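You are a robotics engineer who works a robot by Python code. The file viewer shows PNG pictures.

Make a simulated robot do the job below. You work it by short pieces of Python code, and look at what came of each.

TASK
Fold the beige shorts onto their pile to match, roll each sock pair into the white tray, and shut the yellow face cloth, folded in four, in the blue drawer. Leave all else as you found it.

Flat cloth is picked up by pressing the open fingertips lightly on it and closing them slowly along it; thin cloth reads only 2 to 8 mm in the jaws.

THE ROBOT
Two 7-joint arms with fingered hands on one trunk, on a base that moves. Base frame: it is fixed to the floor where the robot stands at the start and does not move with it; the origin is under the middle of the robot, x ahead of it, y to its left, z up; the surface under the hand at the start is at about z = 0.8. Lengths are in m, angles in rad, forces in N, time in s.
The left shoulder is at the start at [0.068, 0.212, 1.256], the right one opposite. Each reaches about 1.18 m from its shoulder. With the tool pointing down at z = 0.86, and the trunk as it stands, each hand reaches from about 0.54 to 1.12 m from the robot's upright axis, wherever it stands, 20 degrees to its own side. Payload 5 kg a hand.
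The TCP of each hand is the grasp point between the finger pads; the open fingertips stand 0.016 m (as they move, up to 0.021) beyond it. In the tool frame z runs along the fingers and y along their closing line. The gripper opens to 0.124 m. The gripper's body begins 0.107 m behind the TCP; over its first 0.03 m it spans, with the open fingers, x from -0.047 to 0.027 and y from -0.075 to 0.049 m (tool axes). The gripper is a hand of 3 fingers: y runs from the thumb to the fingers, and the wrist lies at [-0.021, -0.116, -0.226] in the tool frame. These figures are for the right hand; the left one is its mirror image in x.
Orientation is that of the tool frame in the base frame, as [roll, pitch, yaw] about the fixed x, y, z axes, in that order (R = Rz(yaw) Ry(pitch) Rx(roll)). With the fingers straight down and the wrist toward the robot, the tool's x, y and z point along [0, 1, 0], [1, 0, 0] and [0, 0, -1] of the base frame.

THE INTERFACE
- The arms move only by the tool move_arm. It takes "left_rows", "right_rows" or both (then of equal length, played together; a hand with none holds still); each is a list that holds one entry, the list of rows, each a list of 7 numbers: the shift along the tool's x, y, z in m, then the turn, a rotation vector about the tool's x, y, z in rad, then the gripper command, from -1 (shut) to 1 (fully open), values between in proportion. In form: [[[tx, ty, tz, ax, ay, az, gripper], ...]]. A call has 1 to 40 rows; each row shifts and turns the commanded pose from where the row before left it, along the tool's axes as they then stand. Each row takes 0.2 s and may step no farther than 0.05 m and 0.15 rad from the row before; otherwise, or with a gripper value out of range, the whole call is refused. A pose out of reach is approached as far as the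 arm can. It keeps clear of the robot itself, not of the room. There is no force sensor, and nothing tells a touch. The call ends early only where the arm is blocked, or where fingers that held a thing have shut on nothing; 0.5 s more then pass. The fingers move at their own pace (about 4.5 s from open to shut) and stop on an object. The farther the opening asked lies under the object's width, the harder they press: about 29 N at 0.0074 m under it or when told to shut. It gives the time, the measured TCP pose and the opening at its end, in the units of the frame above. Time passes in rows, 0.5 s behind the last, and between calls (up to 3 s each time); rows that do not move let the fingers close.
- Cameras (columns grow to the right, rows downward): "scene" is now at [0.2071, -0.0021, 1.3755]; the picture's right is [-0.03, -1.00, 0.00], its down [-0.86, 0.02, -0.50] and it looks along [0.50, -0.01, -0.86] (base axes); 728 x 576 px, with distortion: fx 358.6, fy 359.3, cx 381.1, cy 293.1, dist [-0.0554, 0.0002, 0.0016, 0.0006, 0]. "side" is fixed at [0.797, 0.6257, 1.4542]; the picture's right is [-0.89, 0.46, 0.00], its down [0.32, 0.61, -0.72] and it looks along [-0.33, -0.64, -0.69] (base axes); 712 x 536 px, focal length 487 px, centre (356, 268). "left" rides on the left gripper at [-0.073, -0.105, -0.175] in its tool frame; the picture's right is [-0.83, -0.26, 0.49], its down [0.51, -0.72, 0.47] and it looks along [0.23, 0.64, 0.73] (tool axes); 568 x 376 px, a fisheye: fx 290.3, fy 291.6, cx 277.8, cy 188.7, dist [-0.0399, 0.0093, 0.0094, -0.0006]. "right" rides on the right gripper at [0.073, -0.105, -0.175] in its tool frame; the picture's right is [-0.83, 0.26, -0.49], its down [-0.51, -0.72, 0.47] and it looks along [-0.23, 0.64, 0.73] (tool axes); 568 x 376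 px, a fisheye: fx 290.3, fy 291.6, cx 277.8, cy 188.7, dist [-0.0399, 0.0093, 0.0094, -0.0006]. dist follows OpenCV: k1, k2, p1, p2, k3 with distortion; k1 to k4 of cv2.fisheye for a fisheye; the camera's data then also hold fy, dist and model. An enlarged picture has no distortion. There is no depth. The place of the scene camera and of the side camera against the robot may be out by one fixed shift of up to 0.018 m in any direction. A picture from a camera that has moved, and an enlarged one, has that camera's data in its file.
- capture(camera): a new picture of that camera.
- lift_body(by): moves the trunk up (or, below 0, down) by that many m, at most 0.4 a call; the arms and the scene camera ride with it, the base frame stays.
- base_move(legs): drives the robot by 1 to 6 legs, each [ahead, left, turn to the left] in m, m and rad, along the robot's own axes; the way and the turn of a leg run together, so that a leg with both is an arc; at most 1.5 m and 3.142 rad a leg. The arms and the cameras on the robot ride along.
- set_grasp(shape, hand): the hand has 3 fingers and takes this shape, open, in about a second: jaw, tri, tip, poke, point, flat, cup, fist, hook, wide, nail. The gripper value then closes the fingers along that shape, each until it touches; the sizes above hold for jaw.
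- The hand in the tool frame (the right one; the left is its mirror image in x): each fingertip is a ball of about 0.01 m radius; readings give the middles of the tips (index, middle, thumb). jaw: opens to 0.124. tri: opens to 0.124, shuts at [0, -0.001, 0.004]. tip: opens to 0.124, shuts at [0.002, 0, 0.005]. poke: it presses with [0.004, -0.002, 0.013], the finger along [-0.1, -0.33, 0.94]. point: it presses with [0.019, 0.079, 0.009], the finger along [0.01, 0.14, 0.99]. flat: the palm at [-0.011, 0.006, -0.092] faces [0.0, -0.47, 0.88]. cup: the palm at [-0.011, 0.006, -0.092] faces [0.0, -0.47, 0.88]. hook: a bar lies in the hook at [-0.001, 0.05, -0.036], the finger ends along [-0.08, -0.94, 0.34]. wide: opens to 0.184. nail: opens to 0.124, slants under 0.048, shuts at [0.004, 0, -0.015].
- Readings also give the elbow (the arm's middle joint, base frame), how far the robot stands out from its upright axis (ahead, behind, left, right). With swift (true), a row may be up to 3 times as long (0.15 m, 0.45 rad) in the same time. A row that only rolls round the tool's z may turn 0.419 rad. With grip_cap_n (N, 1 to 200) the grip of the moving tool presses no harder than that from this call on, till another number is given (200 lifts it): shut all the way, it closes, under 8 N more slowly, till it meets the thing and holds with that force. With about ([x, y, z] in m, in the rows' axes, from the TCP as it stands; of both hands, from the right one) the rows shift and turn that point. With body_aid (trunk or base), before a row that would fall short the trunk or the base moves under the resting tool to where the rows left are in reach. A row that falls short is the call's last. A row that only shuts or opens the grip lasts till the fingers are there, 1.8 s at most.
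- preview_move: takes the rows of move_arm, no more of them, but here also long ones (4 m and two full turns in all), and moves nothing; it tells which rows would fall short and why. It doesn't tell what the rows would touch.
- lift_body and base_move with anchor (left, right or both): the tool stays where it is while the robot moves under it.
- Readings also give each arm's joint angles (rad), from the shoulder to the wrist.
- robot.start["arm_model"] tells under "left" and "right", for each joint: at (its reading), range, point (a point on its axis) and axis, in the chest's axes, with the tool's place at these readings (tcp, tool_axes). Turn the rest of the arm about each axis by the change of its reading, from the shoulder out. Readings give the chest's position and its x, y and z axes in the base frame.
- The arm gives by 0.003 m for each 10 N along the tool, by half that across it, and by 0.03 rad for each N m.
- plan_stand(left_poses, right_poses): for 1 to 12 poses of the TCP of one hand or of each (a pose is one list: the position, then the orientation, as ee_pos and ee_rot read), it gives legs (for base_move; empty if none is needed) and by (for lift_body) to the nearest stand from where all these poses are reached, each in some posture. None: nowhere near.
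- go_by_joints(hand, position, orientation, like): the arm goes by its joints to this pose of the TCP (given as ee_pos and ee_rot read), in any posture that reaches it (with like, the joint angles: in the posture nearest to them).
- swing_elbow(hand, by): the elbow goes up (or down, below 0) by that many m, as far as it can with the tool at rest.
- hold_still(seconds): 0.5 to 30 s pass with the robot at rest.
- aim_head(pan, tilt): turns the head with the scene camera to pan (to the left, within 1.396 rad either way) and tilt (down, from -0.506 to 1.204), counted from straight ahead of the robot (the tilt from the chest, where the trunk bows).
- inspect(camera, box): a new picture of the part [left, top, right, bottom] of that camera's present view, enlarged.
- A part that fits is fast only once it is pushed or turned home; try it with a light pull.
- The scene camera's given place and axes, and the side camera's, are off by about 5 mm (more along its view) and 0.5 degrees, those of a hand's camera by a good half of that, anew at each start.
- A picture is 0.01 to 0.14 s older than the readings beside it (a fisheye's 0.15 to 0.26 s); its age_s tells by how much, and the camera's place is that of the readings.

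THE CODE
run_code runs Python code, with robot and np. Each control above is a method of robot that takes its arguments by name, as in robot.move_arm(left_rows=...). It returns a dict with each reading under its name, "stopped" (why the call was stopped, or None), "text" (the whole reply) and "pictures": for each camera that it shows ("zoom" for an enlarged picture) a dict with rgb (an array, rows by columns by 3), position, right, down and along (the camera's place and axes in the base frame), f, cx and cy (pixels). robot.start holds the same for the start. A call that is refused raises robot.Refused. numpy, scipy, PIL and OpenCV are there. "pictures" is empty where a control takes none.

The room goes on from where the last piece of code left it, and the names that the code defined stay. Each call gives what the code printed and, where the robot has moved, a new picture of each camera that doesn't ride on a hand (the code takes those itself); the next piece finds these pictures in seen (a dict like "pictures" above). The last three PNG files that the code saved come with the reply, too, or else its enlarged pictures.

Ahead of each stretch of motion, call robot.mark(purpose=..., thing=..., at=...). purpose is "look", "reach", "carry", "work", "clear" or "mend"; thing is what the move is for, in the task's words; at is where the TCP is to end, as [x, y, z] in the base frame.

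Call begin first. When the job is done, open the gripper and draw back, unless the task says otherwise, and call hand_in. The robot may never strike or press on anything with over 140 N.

Request:
begin()

```text
The code runs in /workdir/runs/start0.
t: 0.0
left_ee_pos: [0.6269, 0.266, 0.9267]
left_ee_rot: [-3.142, -0.002, 1.573]
left_finger_gap: 0.124
left_shape: jaw
left_fingertips: [[-0.0089, 0.071, 0.0035], [0.0154, 0.0725, 0.005], [-0.0001, -0.0719, 0.0022]]
left_joint angles: [0.749, 0.656, -0.201, 2.255, 0.518, -1.695, 0.538]
left_elbow: [0.214, 0.4979, 0.8991]
right_ee_pos: [0.7241, -0.344, 0.928]
right_ee_rot: [-3.136, 0.0, 1.571]
right_finger_gap: 0.1236
right_shape: jaw
right_fingertips: [[0.008, 0.0709, 0.0042], [-0.0154, 0.071, 0.0048], [-0.0002, -0.0728, 0.0022]]
right_joint angles: [0.859, 0.365, 0.073, 1.963, 0.375, -1.731, 0.075]
right_elbow: [0.2781, -0.3851, 0.8609]
trunk travel left (down, up): [-0.449, 0.115]
robot x, y, heading: [-0.0009, 0.0006, -0.005]
stands out: [0.82, 0.26, 0.59, 0.46]
chest position: [0.0502, -0.0002, 1.2644]
chest axes: [[0.9004, 0.0, -0.4352], [0.0, 1.0, 0.0], [0.4352, 0.0, 0.9004]]
head pan, tilt: [-0.026, 1.042]
at 0 s; pictures: scene, side
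```

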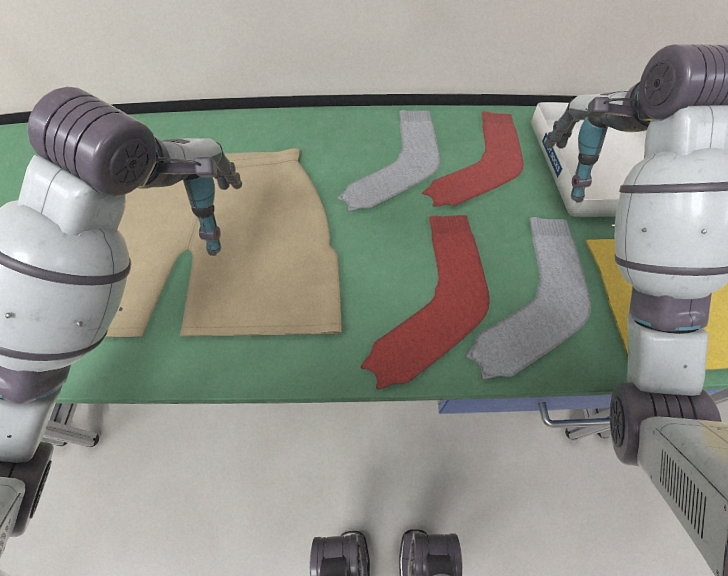

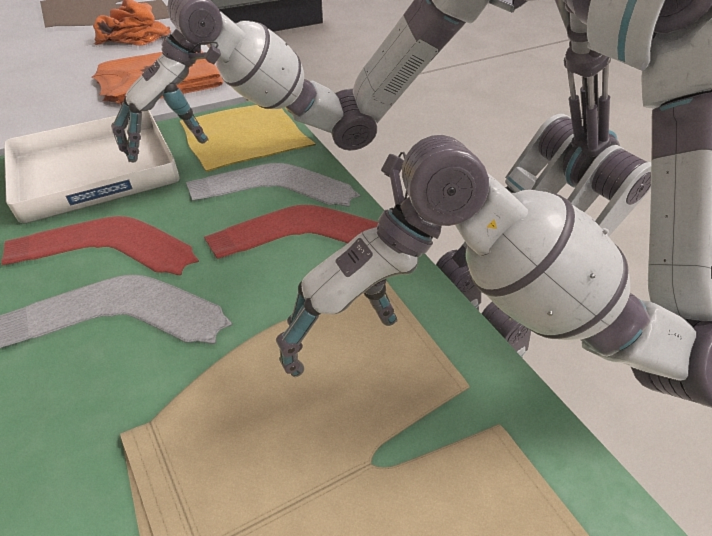

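```python
import numpy as np, cv2, json
from PIL import Image
print(robot.start.keys())
for k,v in robot.start.items():
    if k not in('pictures','text'): print(k, v)
for c,p in robot.start['pictures'].items():
    print(c,{k:(v if k!='rgb' else v.shape) for k,v in p.items()})
for c in ['left','right']:
    r=robot.capture(camera=c)
    p=r['pictures'][c]
    print(c,{k:(v if k!='rgb' else v.shape) for k,v in p.items()})
    Image.fromarray(p['rgb']).resize((1136,752)).save(f'{c}.png')
```

```text
dict_keys(['stopped', 'text', 't', 'left_ee_pos', 'left_ee_rot', 'left_finger_gap', 'left_shape', 'left_fingertips', 'left_joint angles', 'left_elbow', 'right_ee_pos', 'right_ee_rot', 'right_finger_gap', 'right_shape', 'right_fingertips', 'right_joint angles', 'right_elbow', 'trunk travel left (down, up)', 'robot x, y, heading', 'stands out', 'chest position', 'chest axes', 'head pan, tilt', 'pictures', 'arm_model'])
stopped None
t 0.0
left_ee_pos [0.6269, 0.266, 0.9267]
left_ee_rot [-3.142, -0.002, 1.573]
left_finger_gap 0.124
left_shape jaw
left_fingertips [[-0.0089, 0.071, 0.0035], [0.0154, 0.0725, 0.005], [-0.0001, -0.0719, 0.0022]]
left_joint angles [0.749, 0.656, -0.201, 2.255, 0.518, -1.695, 0.538]
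left_elbow [0.214, 0.4979, 0.8991]
right_ee_pos [0.7241, -0.344, 0.928]
right_ee_rot [-3.136, 0.0, 1.571]
right_finger_gap 0.1236
right_shape jaw
right_fingertips [[0.008, 0.0709, 0.0042], [-0.0154, 0.071, 0.0048], [-0.0002, -0.0728, 0.0022]]
right_joint angles [0.859, 0.365, 0.073, 1.963, 0.375, -1.731, 0.075]
right_elbow [0.2781, -0.3851, 0.8609]
trunk travel left (down, up) [-0.449, 0.115]
robot x, y, heading [-0.0009, 0.0006, -0.005]
stands out [0.82, 0.26, 0.59, 0.46]
chest position [0.0502, -0.0002, 1.2644]
chest axes [[0.9004, 0.0, -0.4352], [0.0, 1.0, 0.0], [0.4352, 0.0, 0.9004]]
head pan, tilt [-0.026, 1.042]
arm_model {'left': {'at': [0.74805, 0.65589, -0.20036, 2.25497, 0.51871, -1.69524, 0.53809], 'range': [[-1.15192, 2.96706], [-0.40143, 2.56563], [-2.56563, 2.56563], [0.03491, 2.51327], [-2.86234, 2.86234], [-2.00713, 2.00713], [-3.00197, 3.00197]], 'point': [[0.02, 0.1279, 0.0], [0.02, 0.2117, 0.0], [0.0974, 0.2993, -0.0834], [0.3066, 0.4979, -0.2572], [0.3794, 0.4395, -0.1451], [0.4635, 0.2871, 0.0996], [0.5124, 0.2872, 0.0745]], 'axis': [[0.0, -1.0, 0.0], [0.733, 0.0, 0.6802], [-0.539, -0.6099, 0.5809], [0.2607, -0.7766, -0.5735], [-0.2801, 0.5077, -0.8148], [-0.2316, -0.8594, -0.4558], [-0.8896, -0.0025, 0.4567]], 'slides': [False, False, False, False, False, False, False], 'tcp': [0.666, 0.2663, -0.053], 'tool_axes': [[-0.0028, 1.0, -0.0001], [0.9001, 0.0026, 0.4356], [0.4356, 0.0011, -0.9001]]}, 'right': {'at': [0.8587, 0.36512, 0.07278, 1.96367, 0.37612, -1.73067, 0.07453], 'range': [[-1.15192, 2.96706], [-0.40143, 2.56563], [-2.56563, 2.56563], [0.03491, 2.51327], [-2.86234, 2.86234], [-2.00713, 2.00713], [-3.00197, 3.00197]], 'point': [[0.02, -0.128, 0.0], [0.02, -0.2117, 0.0], [0.1215, -0.263, -0.0876], [0.381, -0.385, -0.2643], [0.4574, -0.3873,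 -0.1401], [0.5514, -0.3651, 0.1442], [0.6002, -0.3652, 0.1188]], 'axis': [[0.0, -1.0, 0.0], [-0.6534, 0.0, -0.757], [0.7071, -0.3571, -0.6103], [-0.3171, -0.9316, 0.1777], [0.3132, 0.0739, 0.9468], [0.0338, -0.9972, 0.0667], [0.8871, -0.0008, -0.4615]], 'slides': [False, False, False, False, False, False, False], 'tcp': [0.7531, -0.344, -0.0094], 'tool_axes': [[0.0006, 1.0, -0.0006], [0.9025, -0.0003, 0.4308], [0.4308, -0.0008, -0.9025]]}}
scene {'position': array([ 0.2071, -0.0021,  1.3755]), 'right': array([-0.0258, -0.9997,  0.    ]), 'down': array([-0.8634,  0.0223, -0.504 ]), 'along': array([ 0.5039, -0.013 , -0.8637]), 'f': 358.6, 'cx': 381.1, 'cy': 293.1, 'fy': 359.3, 'dist': array([-0.0554,  0.0002,  0.0016,  0.0006,  0.    ]), 'model': 'radial', 'age_s': 0.043, 'rgb': (576, 728, 3)}
right {'position': array([ 0.6195, -0.2706,  1.1035]), 'right': array([ 0.2636, -0.8299,  0.4917]), 'down': array([-0.724 , -0.5071, -0.4677]), 'along': array([ 0.6374, -0.2327, -0.7346]), 'f': 290.3, 'cx': 277.8, 'cy': 188.7, 'fy': 291.6, 'dist': array([-0.0399,  0.0093,  0.0094, -0.0006]), 'model': 'fisheye', 'age_s': 0.225, 'rgb': (376, 568, 3)}
left {'position': array([0.5217, 0.1921, 1.1024]), 'right': array([-0.2594, -0.8302, -0.4936]), 'down': array([-0.7224,  0.5059, -0.4714]), 'along': array([ 0.641 ,  0.2343, -0.7309]), 'f': 290.3, 'cx': 277.8, 'cy': 188.7, 'fy': 291.6, 'dist': array([-0.0399,  0.0093,  0.0094, -0.0006]), 'model': 'fisheye', 'age_s': 0.21, 'rgb': (376, 568, 3)}
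side {'position': array([0.797 , 0.6257, 1.4542]), 'right': array([-0.8862,  0.4633,  0.    ]), 'down': array([ 0.3211,  0.6142, -0.7209]), 'along': array([-0.334 , -0.6388, -0.6931]), 'f': 486.8, 'cx': 356.0, 'cy': 268.0, 'age_s': 0.073, 'rgb': (536, 712, 3)}
left {'position': array([0.5217, 0.1921, 1.1024]), 'right': array([-0.2594, -0.8302, -0.4936]), 'down': array([-0.7224,  0.5059, -0.4714]), 'along': array([ 0.641 ,  0.2343, -0.7309]), 'f': 290.3, 'cx': 277.8, 'cy': 188.7, 'fy': 291.6, 'dist': array([-0.0399,  0.0093,  0.0094, -0.0006]), 'model': 'fisheye', 'age_s': 0.21, 'rgb': (376, 568, 3)}
right {'position': array([ 0.6195, -0.2706,  1.1035]), 'right': array([ 0.2636, -0.8299,  0.4917]), 'down': array([-0.724 , -0.5071, -0.4677]), 'along': array([ 0.6374, -0.2327, -0.7346]), 'f': 290.3, 'cx': 277.8, 'cy': 188.7, 'fy': 291.6, 'dist': array([-0.0399,  0.0093,  0.0094, -0.0006]), 'model': 'fisheye', 'age_s': 0.225, 'rgb': (376, 568, 3)}
at 0 s; pictures: left.png, right.png
```

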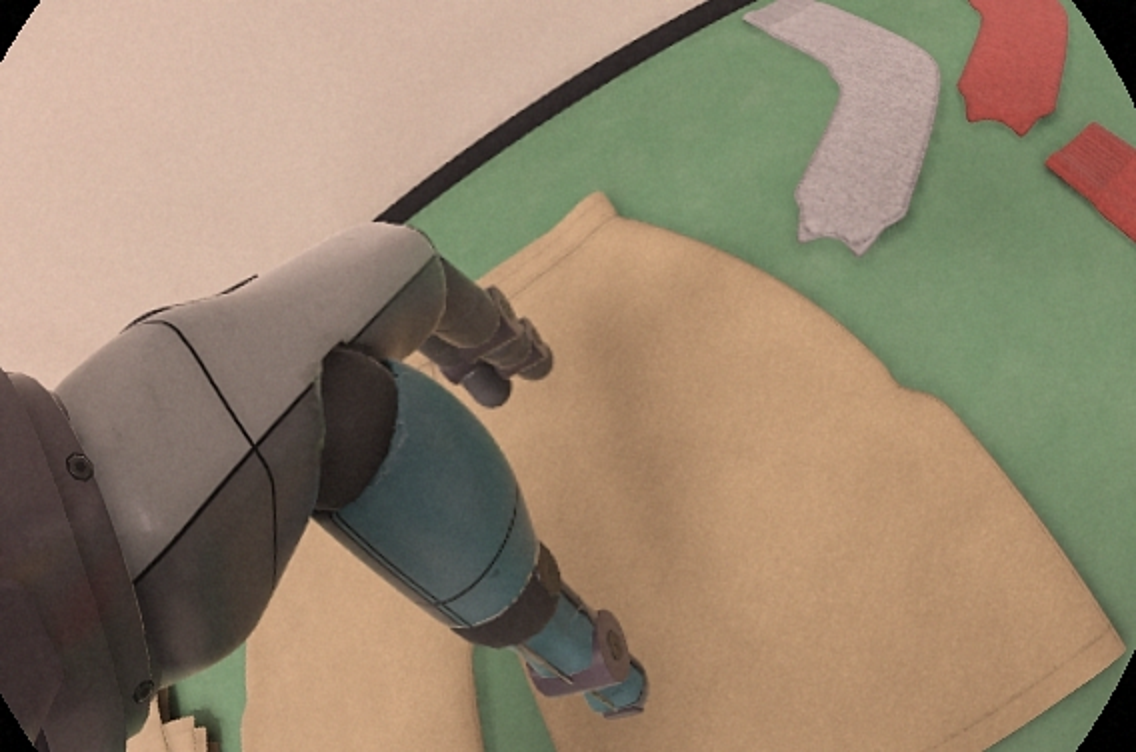

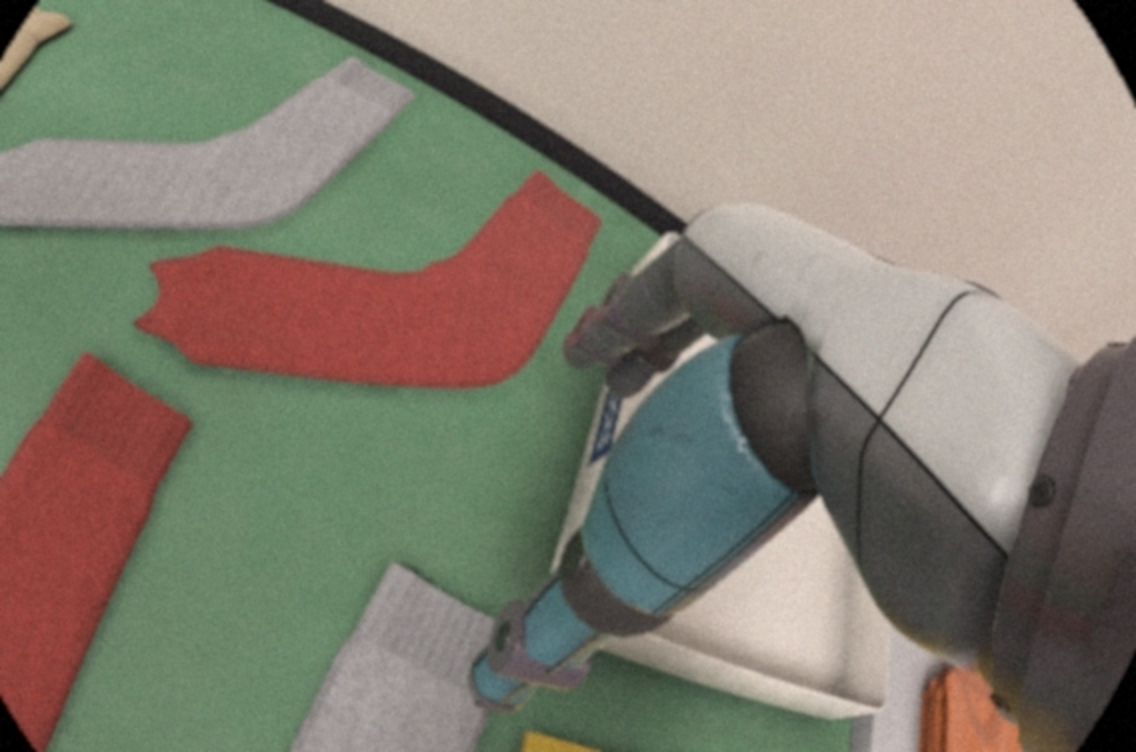

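```python
robot.mark(purpose="look", thing="pile of shorts", at=[0.627,0.266,0.927])
r=robot.aim_head(pan=0.85,tilt=0.95)
print(r['text'])
pL=r['pictures']['scene']
Image.fromarray(pL['rgb']).resize((1456,1152),Image.LANCZOS).save('L.png')
```

```text
t: 1.6
left_ee_pos: [0.6269, 0.266, 0.9267]
left_ee_rot: [-3.142, -0.002, 1.573]
left_finger_gap: 0.124
left_shape: jaw
left_fingertips: [[-0.0089, 0.071, 0.0035], [0.0154, 0.0725, 0.005], [-0.0001, -0.0719, 0.0022]]
left_joint angles: [0.749, 0.656, -0.201, 2.255, 0.518, -1.695, 0.538]
left_elbow: [0.214, 0.4979, 0.8991]
right_ee_pos: [0.7241, -0.3441, 0.928]
right_ee_rot: [-3.136, 0.0, 1.571]
right_finger_gap: 0.1236
right_shape: jaw
right_fingertips: [[0.008, 0.0709, 0.0042], [-0.0154, 0.071, 0.0048], [-0.0002, -0.0728, 0.0022]]
right_joint angles: [0.859, 0.365, 0.073, 1.963, 0.375, -1.731, 0.075]
right_elbow: [0.2781, -0.3851, 0.8609]
trunk travel left (down, up): [-0.449, 0.115]
robot x, y, heading: [-0.0009, 0.0006, -0.005]
stands out: [0.82, 0.26, 0.59, 0.46]
chest position: [0.0502, -0.0002, 1.2644]
chest axes: [[0.9004, 0.0, -0.4352], [0.0, 1.0, 0.0], [0.4352, 0.0, 0.9004]]
head pan, tilt: [0.85, 0.951]
Traceback (most recent call last):
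  File "code2", line 5, in <module>
    pL=r['pictures']['scene']
       ~~~~~~~~~~~~~^^^^^^^^^
KeyError: 'scene'
at 2 s; pictures: scene, side
```

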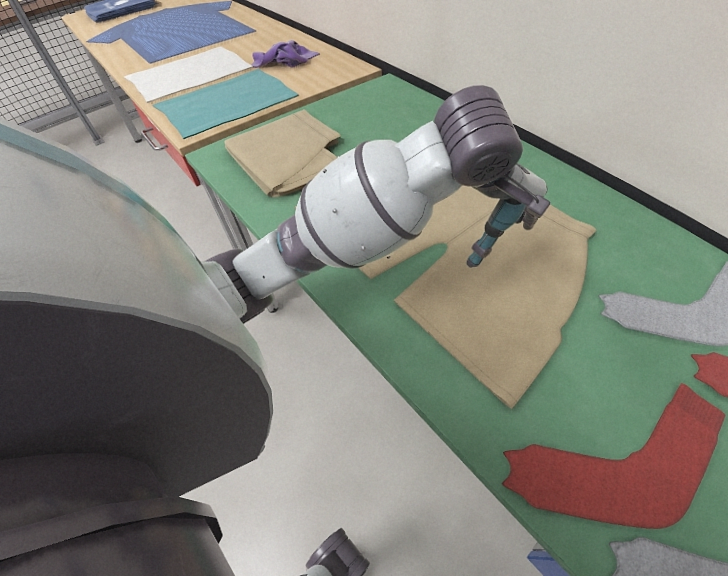

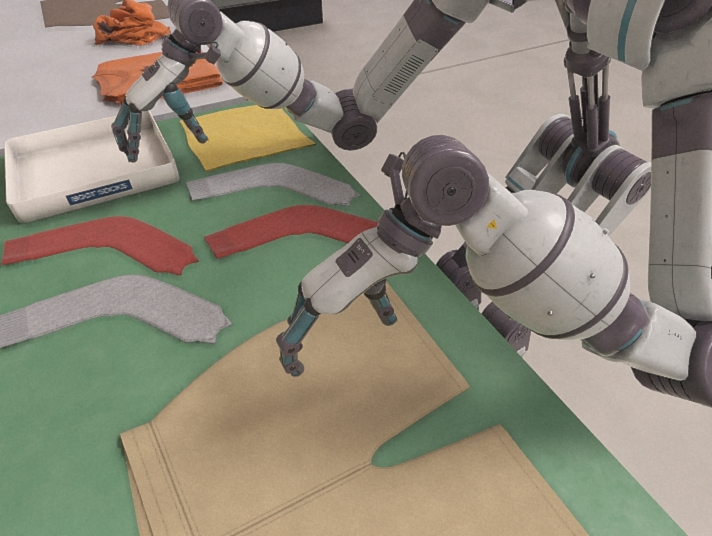

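```python
pL=seen['scene']
print({k:(v if k!='rgb' else v.shape) for k,v in pL.items()})
r=robot.inspect(camera='scene',box=[210,95,360,215])
zL=r['pictures']['zoom']
print({k:(v if k!='rgb' else v.shape) for k,v in zL.items()})
```

```text
{'position': array([0.1856, 0.0639, 1.3829]), 'right': array([ 0.751 , -0.6604,  0.    ]), 'down': array([-0.5375, -0.6112, -0.581 ]), 'along': array([ 0.3836,  0.4363, -0.8139]), 'f': 358.6, 'cx': 381.1, 'cy': 293.1, 'fy': 359.3, 'dist': array([-0.0554,  0.0002,  0.0016,  0.0006,  0.    ]), 'model': 'radial', 'age_s': 0.029, 'rgb': (576, 728, 3)}
{'position': array([0.1856, 0.0639, 1.3829]), 'right': array([ 0.751 , -0.6604,  0.    ]), 'down': array([-0.5375, -0.6112, -0.581 ]), 'along': array([ 0.3836,  0.4363, -0.8139]), 'f': 1625.3, 'cx': 813.6, 'cy': 929.2, 'age_s': 0.029, 'rgb': (575, 728, 3)}
at 2 s; pictures: 006_zoom.png
```

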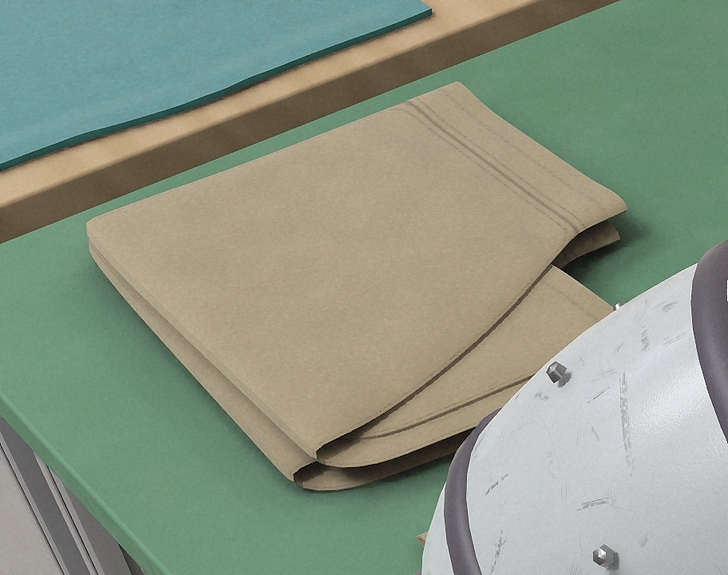

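```python
def ray(p,u,v):
    fx=p['f']; fy=p.get('fy',fx)
    K=np.array([[fx,0,p['cx']],[0,fy,p['cy']],[0,0,1.]])
    pt=np.array([[[float(u),float(v)]]])
    m=p.get('model')
    if m=='fisheye': x,y=cv2.fisheye.undistortPoints(pt,K,np.array(p['dist'],float))[0,0]
    elif m=='radial': x,y=cv2.undistortPointsIter(pt,K,np.array(p['dist'],float),None,None,(3,50,1e-9))[0,0]
    else: x,y=(u-p['cx'])/fx,(v-p['cy'])/fy
    d=x*np.array(p['right'])+y*np.array(p['down'])+np.array(p['along'])
    return np.array(p['position']),d/np.linalg.norm(d)
def onz(p,u,v,z=0.8):
    o,d=ray(p,u,v); return o+d*(z-o[2])/d[2]
def proj(p,P):
    P=np.atleast_2d(np.array(P,float))-np.array(p['position'])
    X=np.stack([P@np.array(p['right']),P@np.array(p['down']),P@np.array(p['along'])],1)
    fx=p['f']; fy=p.get('fy',fx)
    x=X[:,0]/X[:,2]; y=X[:,1]/X[:,2]
    m=p.get('model')
    if m=='fisheye':
        k=p['dist']; r=np.hypot(X[:,0],X[:,1])+1e-12; th=np.arctan2(r,X[:,2])
        td=th*(1+k[0]*th**2+k[1]*th**4+k[2]*th**6+k[3]*th**8)
        x=X[:,0]/r*td; y=X[:,1]/r*td
    elif m=='radial':
        k1,k2,p1,p2,k3=p['dist']; r2=x*x+y*y; f=1+k1*r2+k2*r2**2+k3*r2**3
        x,y=x*f+2*p1*x*y+p2*(r2+2*x*x), y*f+p1*(r2+2*y*y)+2*p2*x*y
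        x=np.where(r2>3,1e4,x)
    out=np.stack([fx*x+p['cx'],fy*y+p['cy']],1)
    if m!='fisheye': out[X[:,2]<=0.01]=-1e4
    return out
def tri(obs):
    A=np.zeros((3,3));b=np.zeros(3);L=[]
    for p,u,v in obs:
        o,d=ray(p,u,v); M=np.eye(3)-np.outer(d,d); A+=M;b+=M@o;L.append((o,M))
    P=np.linalg.solve(A,b)
    return P,[float(np.linalg.norm(M@(P-o))) for o,M in L]
def ortho(p,x0,x1,y0,y1,z=0.8,res=0.001,grid=0.05,name=None):
    xs=np.arange(x1,x0,-res); ys=np.arange(y1,y0,-res)
    Y,X=np.meshgrid(ys,xs)
    uv=proj(p,np.stack([X.ravel(),Y.ravel(),np.full(X.size,z)],1)).reshape(X.shape+(2,)).astype(np.float32)
    im=cv2.remap(np.ascontiguousarray(p['rgb']),uv[...,0],uv[...,1],cv2.INTER_CUBIC)
    if grid:
        ov=im.copy()
        for x in np.arange(np.ceil(x0/grid)*grid,x1,grid):
            r=int(round((x1-x)/res)); cv2.line(ov,(0,r),(im.shape[1],r),(255,255,255),1)
        for y in np.arange(np.ceil(y0/grid)*grid,y1,grid):
            c=int(round((y1-y)/res)); cv2.line(ov,(c,0),(c,im.shape[0]),(255,255,255),1)
        im=cv2.addWeighted(ov,0.3,im,0.7,0)
        for x in np.arange(np.ceil(x0/grid)*grid,x1,grid):
            r=int(round((x1-x)/res)); cv2.putText(im,f'{x:.2f}',(2,r+4),0,0.4,(0,0,160),1,cv2.LINE_AA)
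        for y in np.arange(np.ceil(y0/grid)*grid,y1,grid):
            c=int(round((y1-y)/res)); cv2.putText(im,f'{y:.2f}',(c-18,12),0,0.4,(0,0,160),1,cv2.LINE_AA)
    if name: Image.fromarray(im).save(name)
    return im
np.set_printoptions(precision=4,suppress=True)
s0=robot.start['pictures']['scene']; d0=robot.start['pictures']['side']
for a,b in [((299,149),(120,434)),((181,335),(469,386)),((189,249),(373,463)),((430,216),(204,238)),((466,215),(215,257)),((531,217),(187,183)),((587,240),(204,170))]:
    print(tri([(s0,*a),(d0,*b)]))
r=robot.inspect(camera='scene',box=[255,160,315,210]); z1=r['pictures']['zoom']
r=robot.inspect(camera='scene',box=[295,115,355,175]); z2=r['pictures']['zoom']
Image.fromarray(z1['rgb']).save('z1.png');Image.fromarray(z2['rgb']).save('z2.png')
ortho(zL,0.35,0.85,0.5,1.0,z=0.82,res=0.0006,name='o.png')
```

```text
(array([0.9383, 0.1779, 0.8143]), [0.002144473863802795, 0.0021444738638028396])
(array([0.4584, 0.3408, 0.8129]), [0.0035547717026251893, 0.0035547717026251932])
(array([0.6454, 0.3752, 0.8104]), [0.004928164965399077, 0.00492816496539914])
(array([ 0.7147, -0.1246,  0.8413]), [0.019378682890150482, 0.019378682890150475])
(array([ 0.7223, -0.1845,  0.7838]), [0.02281274142014865, 0.022812741420148674])
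(array([ 0.7025, -0.3268,  0.8429]), [0.015063163920266368, 0.015063163920266427])
(array([ 0.6533, -0.4358,  0.8109]), [0.0019643505855938236, 0.0019643505855938366])
at 2 s; pictures: z1.png, z2.png, o.png
```

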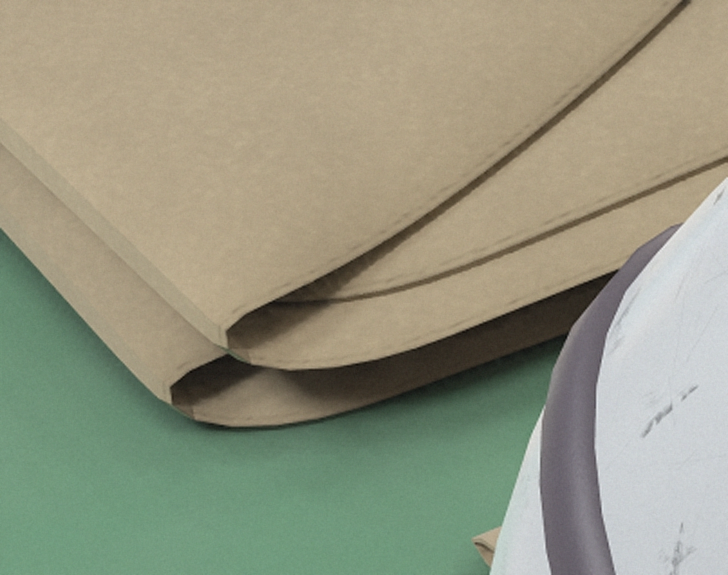

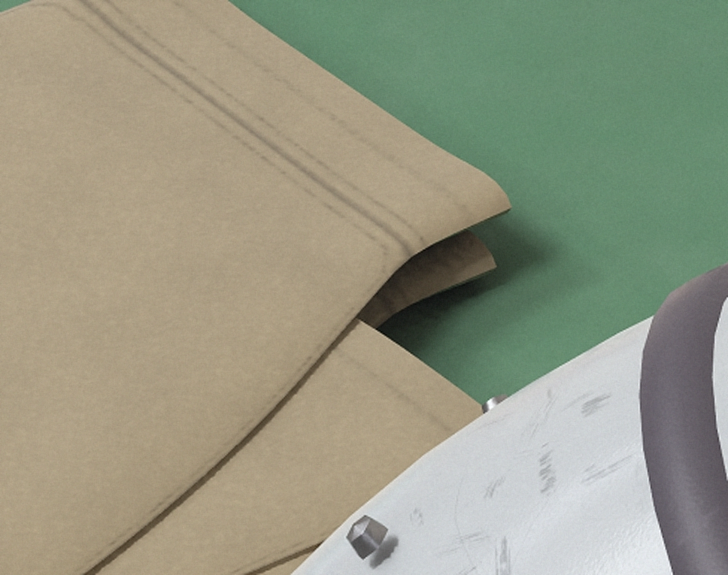

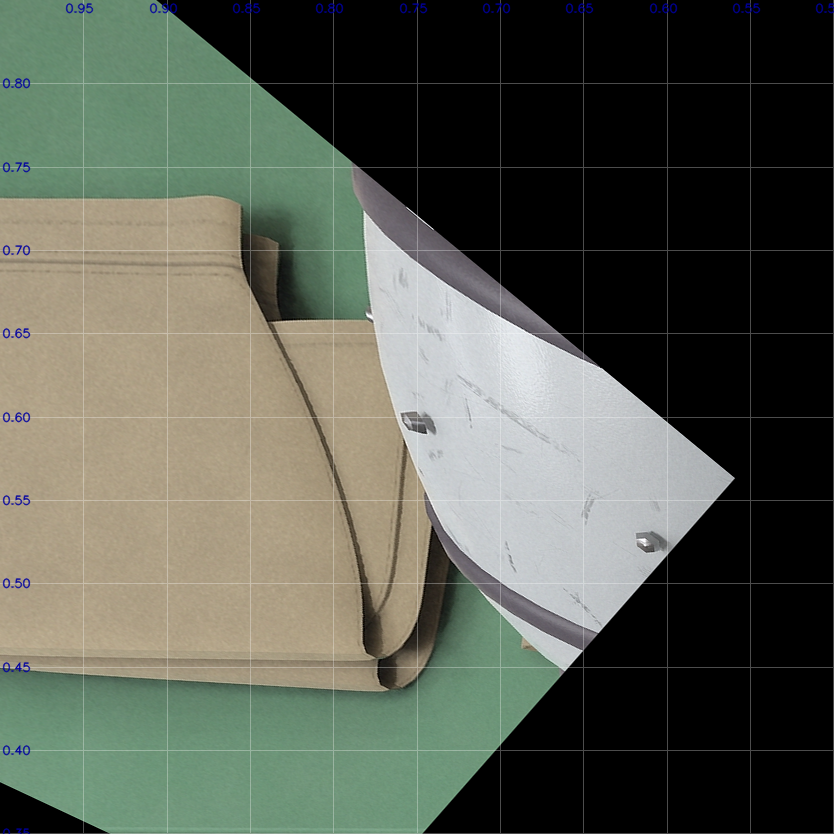

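```python
ortho(zL,0.35,0.85,0.6,1.15,z=0.845,res=0.0006,name='o.png')
ortho(pL,0.3,1.15,-0.1,1.25,z=0.81,res=0.0012,name='o2.png')
robot.mark(purpose="look", thing="yellow face cloth and blue drawer", at=[0.724,-0.344,0.928])
r=robot.aim_head(pan=-0.7,tilt=1.1)
```

```text
at 4 s; pictures: scene, side, o.png, o2.png
```

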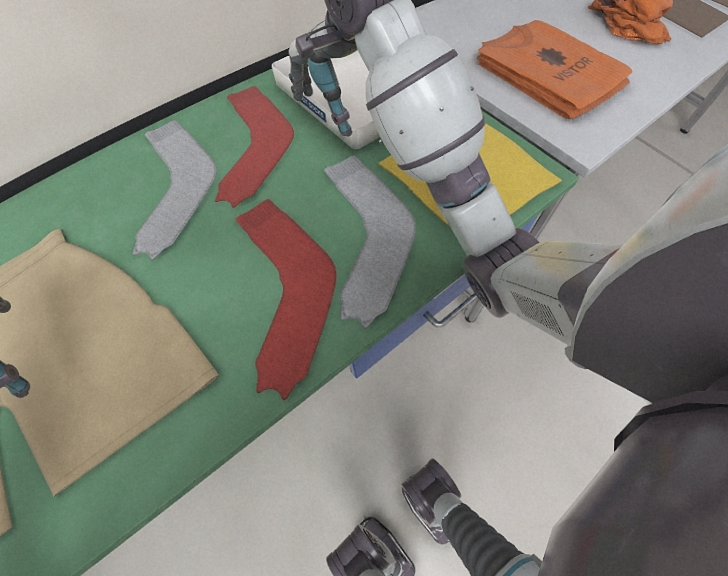

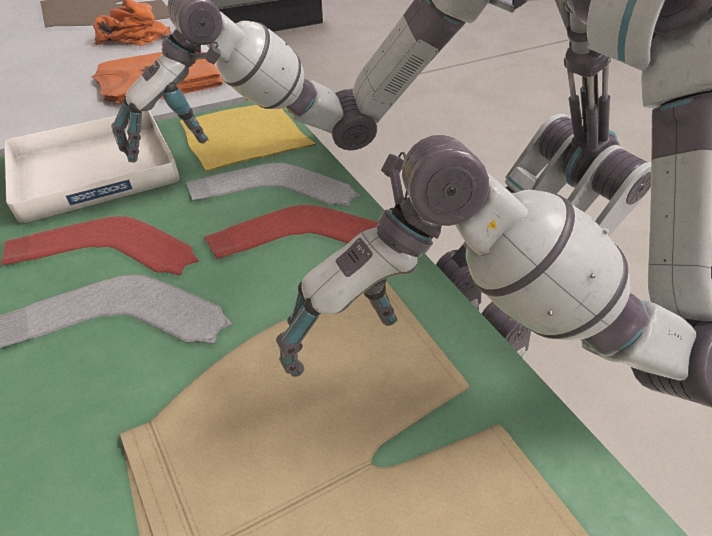

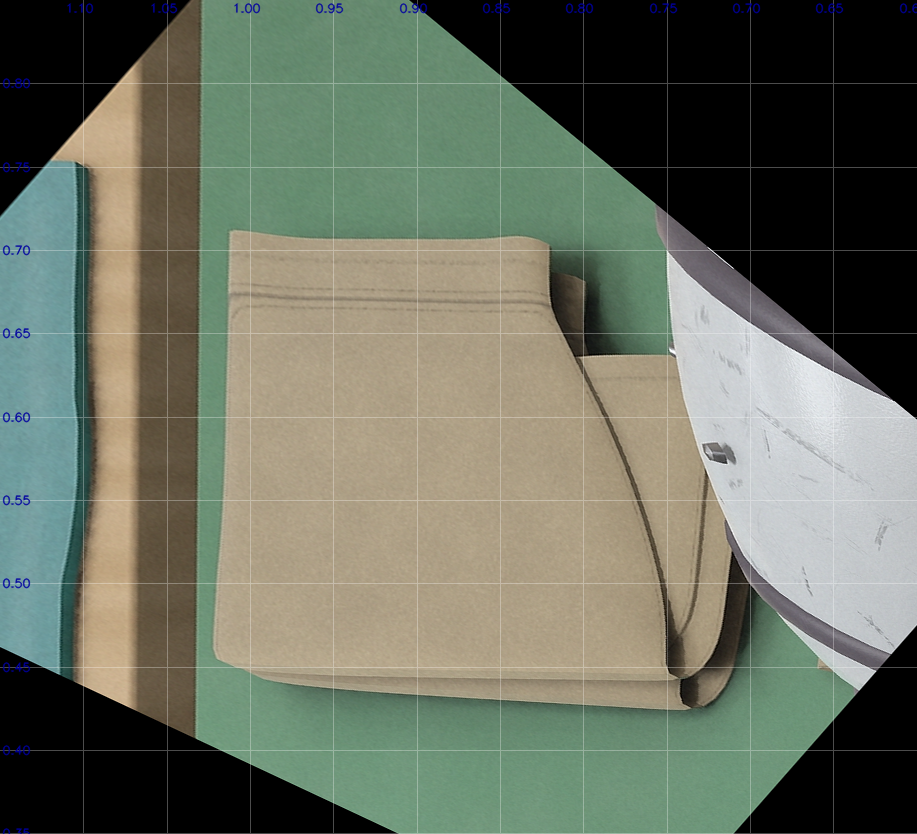

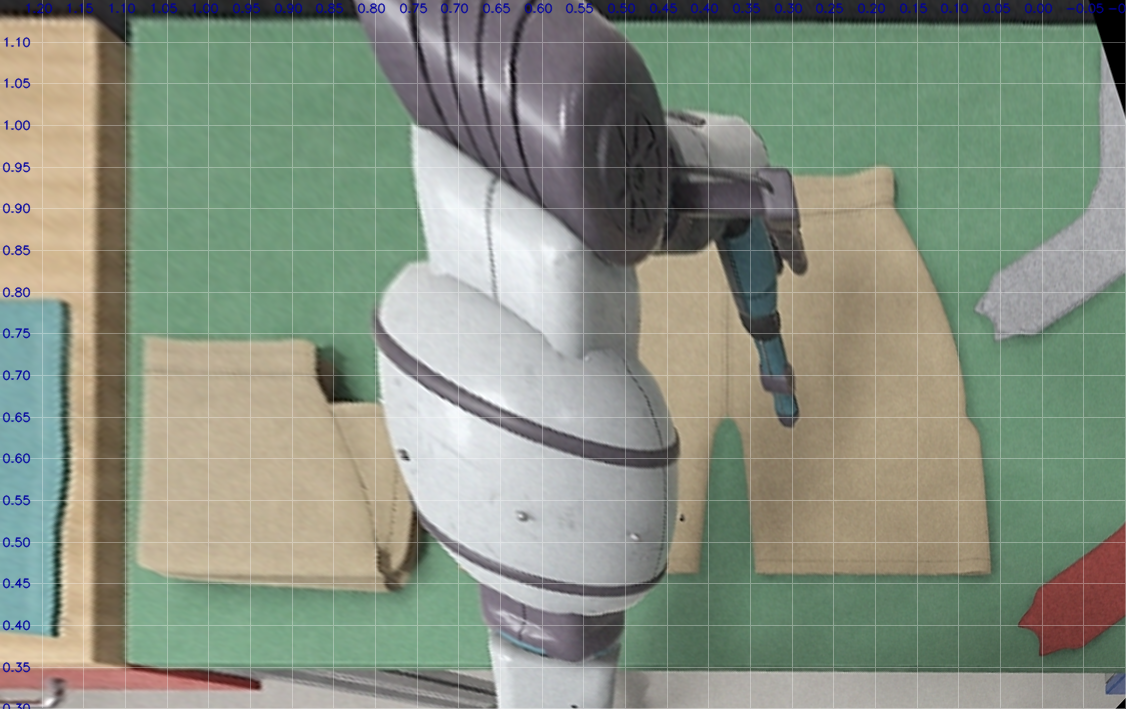

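```python
pR=seen['scene']
ortho(pR,0.2,1.2,-0.9,0.4,z=0.81,res=0.0012,name='o.png')
ortho(d0,0.2,1.2,-0.9,0.6,z=0.81,res=0.0012,name='o2.png')
r=robot.inspect(camera='scene',box=[335,200,575,390]); zD=r['pictures']['zoom']
Image.fromarray(zD['rgb']).save('z1.png')
```

```text
at 4 s; pictures: o.png, o2.png, z1.png
```

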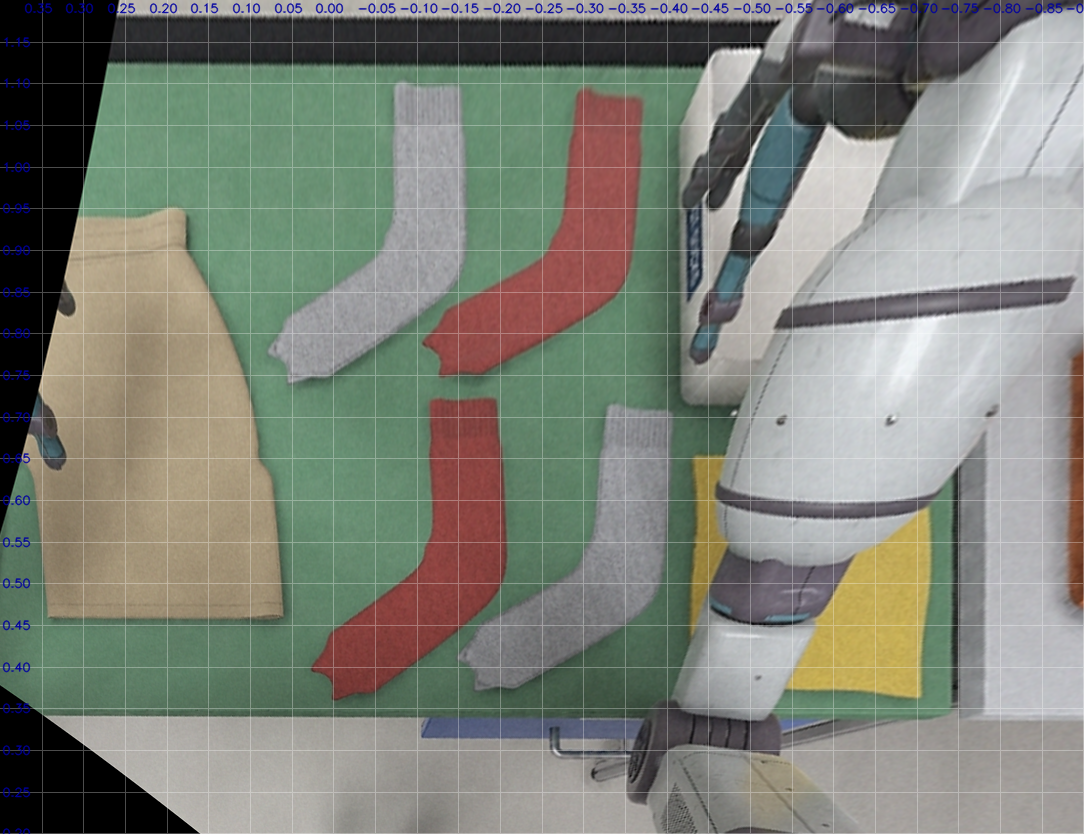

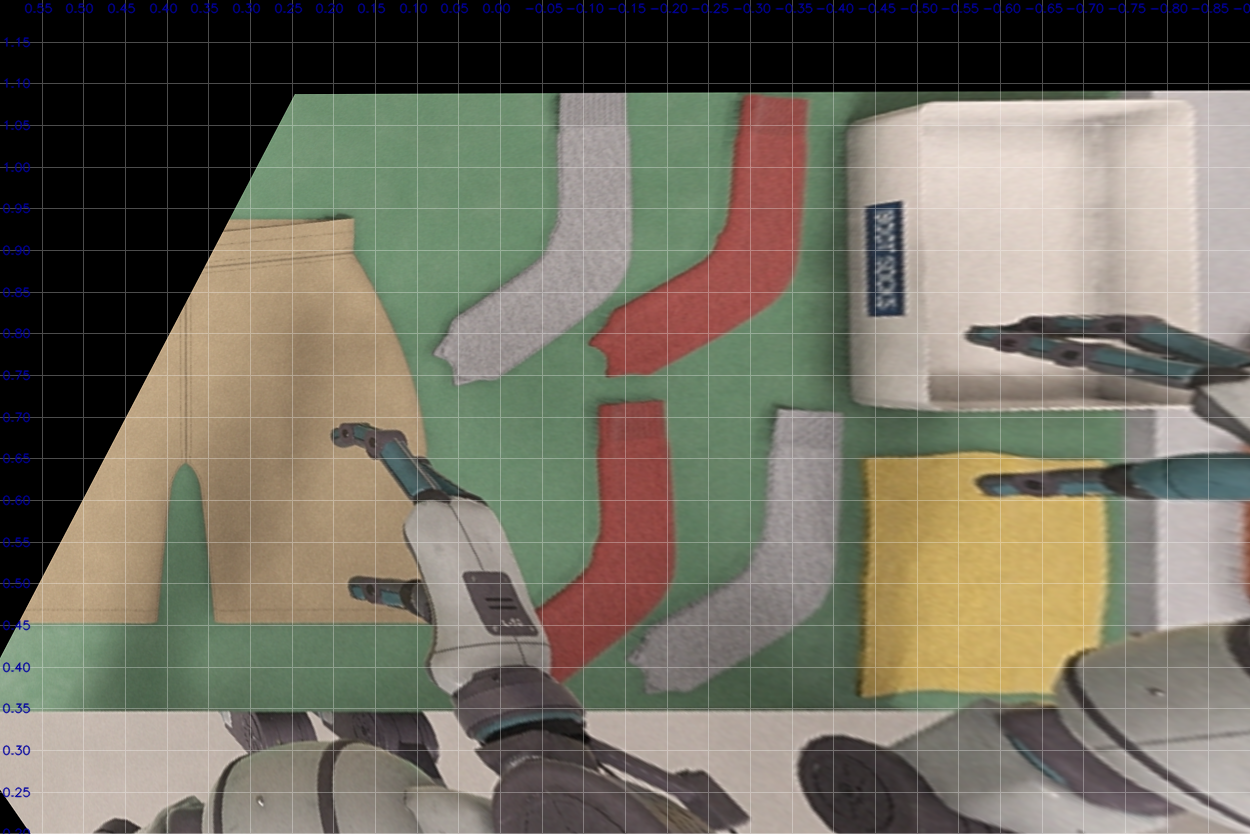

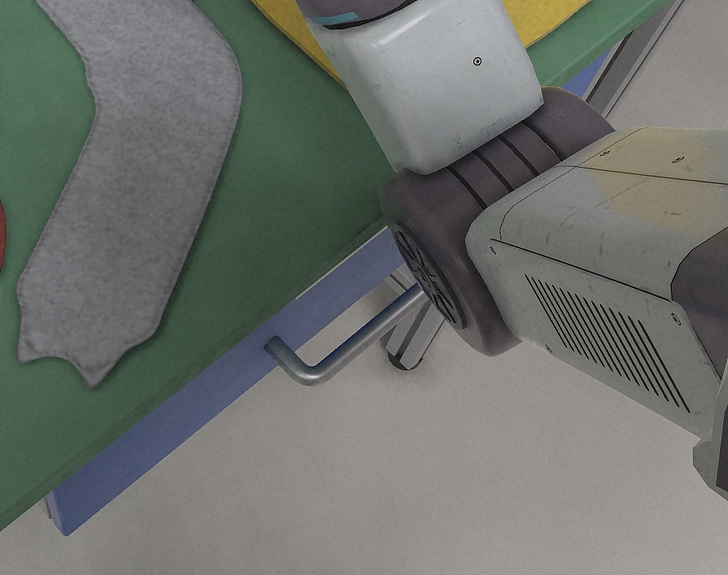

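```python
from scipy.spatial.transform import Rotation as Ro, Slerp
def Rm(rpy): return Ro.from_euler('xyz',rpy).as_matrix()
R0=np.array([[0,1,0],[1,0,0],[0,0,-1.]]).T
def Rz(d): return Ro.from_euler('z',d,degrees=True).as_matrix()
def Rx(d): return Ro.from_euler('x',d,degrees=True).as_matrix()
def Ry(d): return Ro.from_euler('y',d,degrees=True).as_matrix()
def ori(yaw=0,pitch=0,roll=0):
    # yaw: heading of tool y; pitch>0: fingers lean toward the heading; roll>0: fingers lean to the left of heading
    return Rz(yaw)@Ry(-pitch)@Rx(roll)@R0
def rpy(R): return [float(a) for a in Ro.from_matrix(R).as_euler('xyz')]
r=robot.preview_move(left_rows=[[[0.2,-0.1,0,0,0,0,1],[0,0,0,0,0,1.5,1]]])
print(r['text']); print(r.keys())
r=robot.plan_stand(left_poses=[[0.48,0.665,0.82]+rpy(ori(-90)),[0.48,0.085,0.82]+rpy(ori(-90))],right_poses=[[0.915,0.555,0.82]+rpy(ori(90)),[0.915,0.195,0.82]+rpy(ori(90))])
print(r['text'])
r=robot.inspect(camera='side',box=[100,390,240,536]); Image.fromarray(r['pictures']['zoom']['rgb']).save('z1.png')
r=robot.inspect(camera='side',box=[130,215,260,355]); Image.fromarray(r['pictures']['zoom']['rgb']).save('z2.png')
r=robot.inspect(camera='scene',box=[130,280,310,420]); Image.fromarray(r['pictures']['zoom']['rgb']).save('z3.png')
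```

```text
every row is in reach
left fingertips at the last pose, as now bent (base frame): [[0.522, 0.394, 0.923], [0.547, 0.395, 0.922], [0.521, 0.538, 0.925]]
dict_keys(['stopped', 'text', 'every row is in reach', 'left fingertips at the last pose, as now bent (base frame)', 'pictures'])
legs: [[0.3, 0.3, 0.0]]
by: 0.0
at 4 s; pictures: scene, side, z1.png, z2.png, z3.png
```

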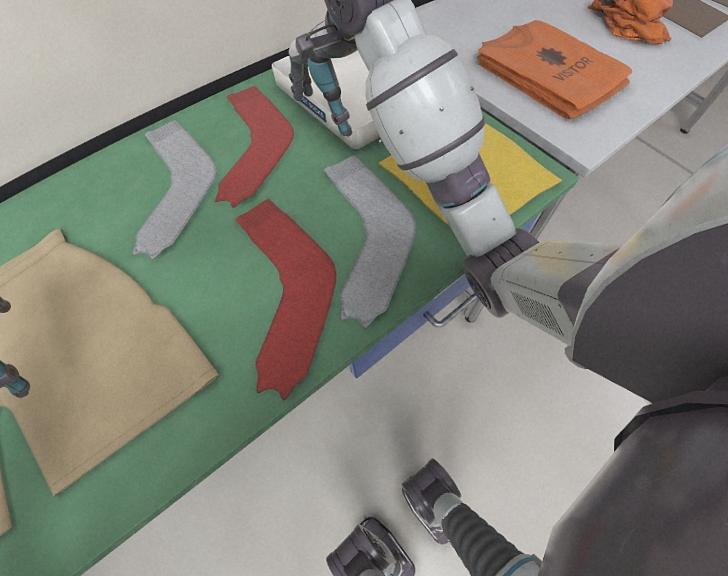

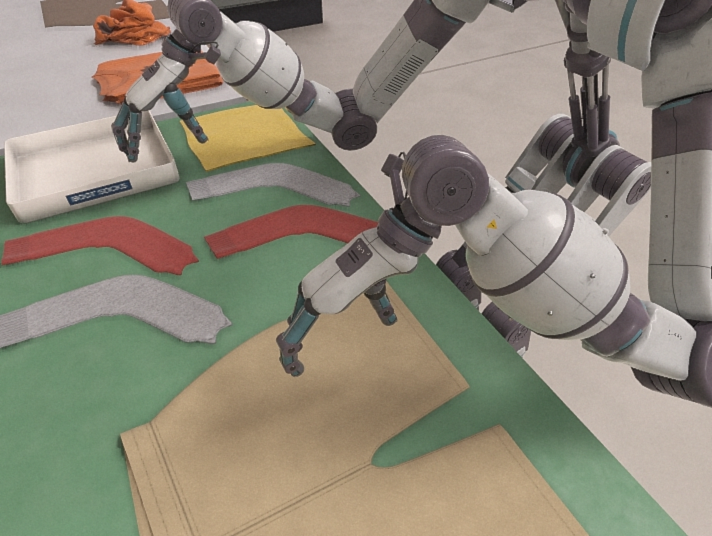

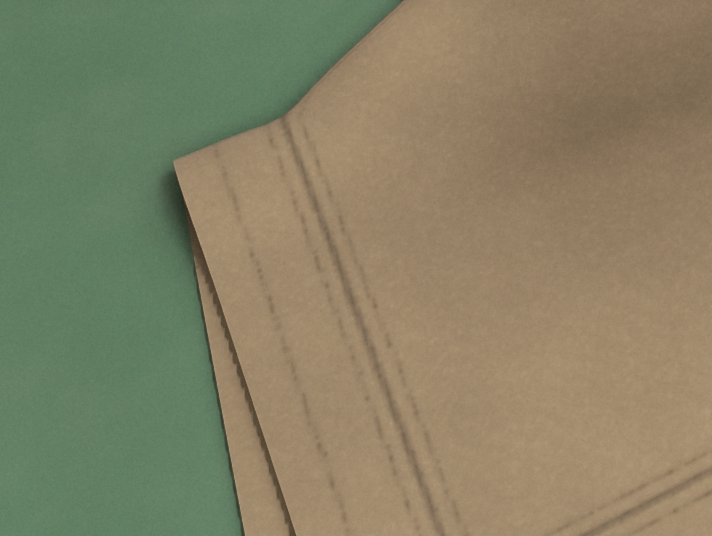

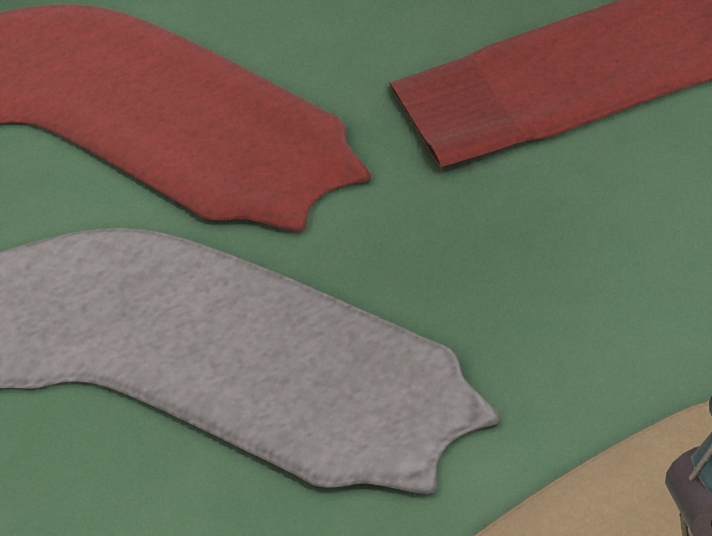

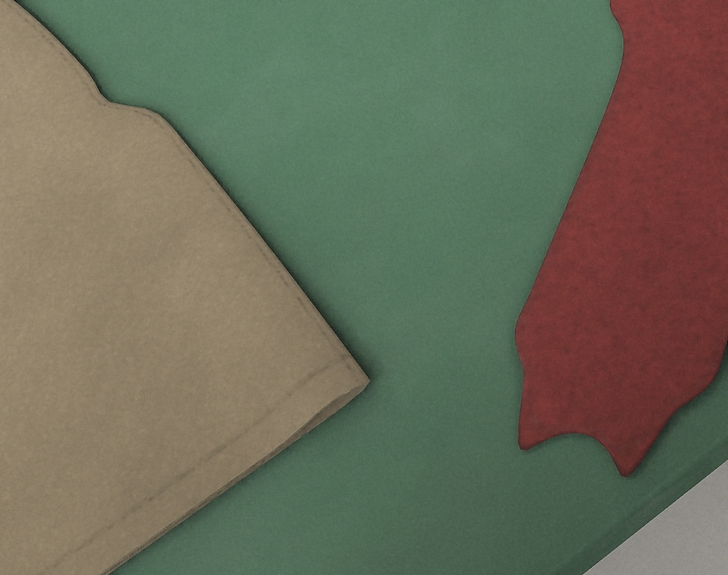

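```python
def tips(r,h):
    return np.array(r[h+'_ee_pos'])+np.array(r[h+'_fingertips'])@Rm(r[h+'_ee_rot']).T
def zoom(cam,box,name=None,pts=None,rad=0.01):
    p=robot.inspect(camera=cam,box=[int(b) for b in box])['pictures']['zoom']
    im=p['rgb'].copy()
    if pts is not None:
        for P,(u,v) in zip(np.atleast_2d(pts),proj(p,pts)):
            dz=(P-p['position'])@p['along']
            cv2.circle(im,(int(u),int(v)),int(max(2,rad*p['f']/dz)),(255,0,0),1,cv2.LINE_AA)
    if name: Image.fromarray(im).save(name)
    return p
st=robot.start
T=np.vstack([tips(st,'left'),tips(st,'right')])
za=zoom('side',[260,270,410,390],'z1.png',T)
zb=zoom('side',[100,85,220,175],'z2.png',T)
zc=zoom('scene',[275,60,375,145],'z3.png',T)
print(T)
for z in (za,zb,zc): print(proj(z,T))
```

```text
[[ 0.6979  0.2573  0.9232]
 [ 0.6994  0.2816  0.9218]
 [ 0.555   0.2657  0.9245]
 [ 0.795  -0.336   0.9234]
 [ 0.7951 -0.3594  0.9228]
 [ 0.6513 -0.3442  0.9262]]
[[ 166.6006  417.0701]
 [ 194.678   484.875 ]
 [ 602.7786  257.6272]
 [-531.9325 -470.5415]
 [-540.6674 -493.7458]
 [-223.5172 -559.5251]]
[[1142.6987 1652.6575]
 [1179.9967 1742.7294]
 [1722.1164 1440.854 ]
 [ 214.7691  473.5567]
 [ 203.1657  442.7321]
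 [ 624.4673  355.3511]]
[[-1874.9625  1650.8318]
 [-1994.9802  1716.0133]
 [-1749.891   2195.0839]
 [  171.1921   290.9984]
 [  234.3402   261.4817]
 [  473.669    517.2773]]
at 4 s; pictures: z1.png, z2.png, z3.png
```

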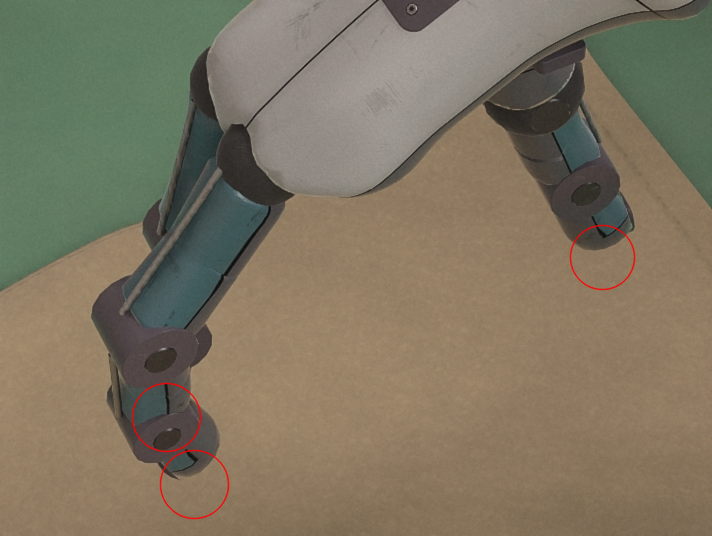

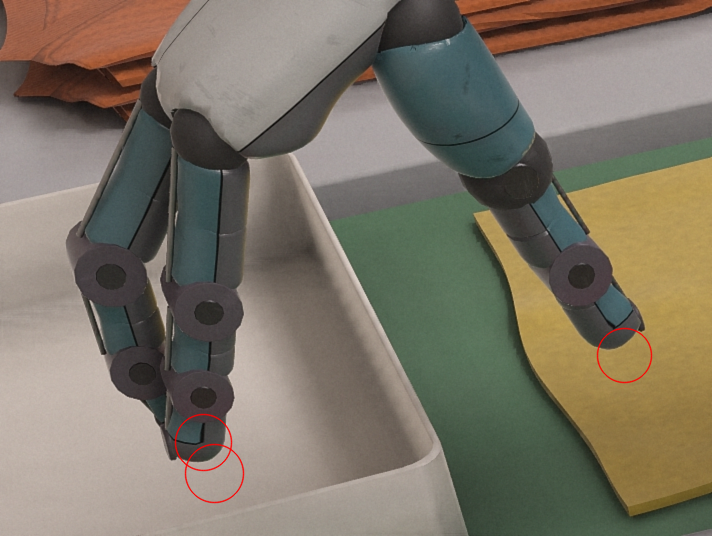

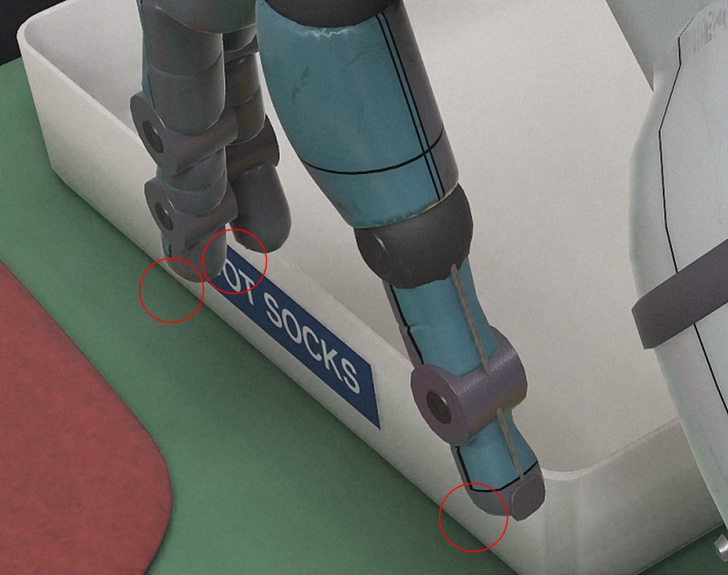

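```python
from scipy.optimize import least_squares
obs=[(za,1,(188,447)),(za,2,(603,219)),(zb,3,(197,433)),(zb,5,(611,322)),(zc,3,(196,250)),(zc,4,(260,220)),(zc,5,(497,484))]
f=lambda s: np.concatenate([(proj(p,T[i]+s)[0]-uv)*((T[i]-p['position'])@p['along'])/p['f'] for p,i,uv in obs])
sol=least_squares(f,[0,0,0]); print(sol.x,sol.fun)
zl=zoom('left',[200,120,380,376],'z1.png',T[:3])
zr=zoom('right',[200,120,380,376],'z2.png',T[3:])
pl=robot.capture(camera='left')['pictures']['left']; pr=robot.capture(camera='right')['pictures']['right']
a=ortho(pl,0.4,1.15,-0.45,0.5,z=0.80,res=0.0012); b=ortho(pr,0.4,1.15,-0.45,0.5,z=0.80,res=0.0012)
Image.fromarray(np.hstack([a,b])).save('o.png')
```

```text
[-0.0013 -0.0089  0.0093] [-0.0011 -0.0017 -0.003  -0.0005  0.0029  0.0012  0.0017 -0.0007 -0.0015
  0.0008 -0.0017  0.001   0.0003 -0.0017]
at 4 s; pictures: z1.png, z2.png, o.png
```

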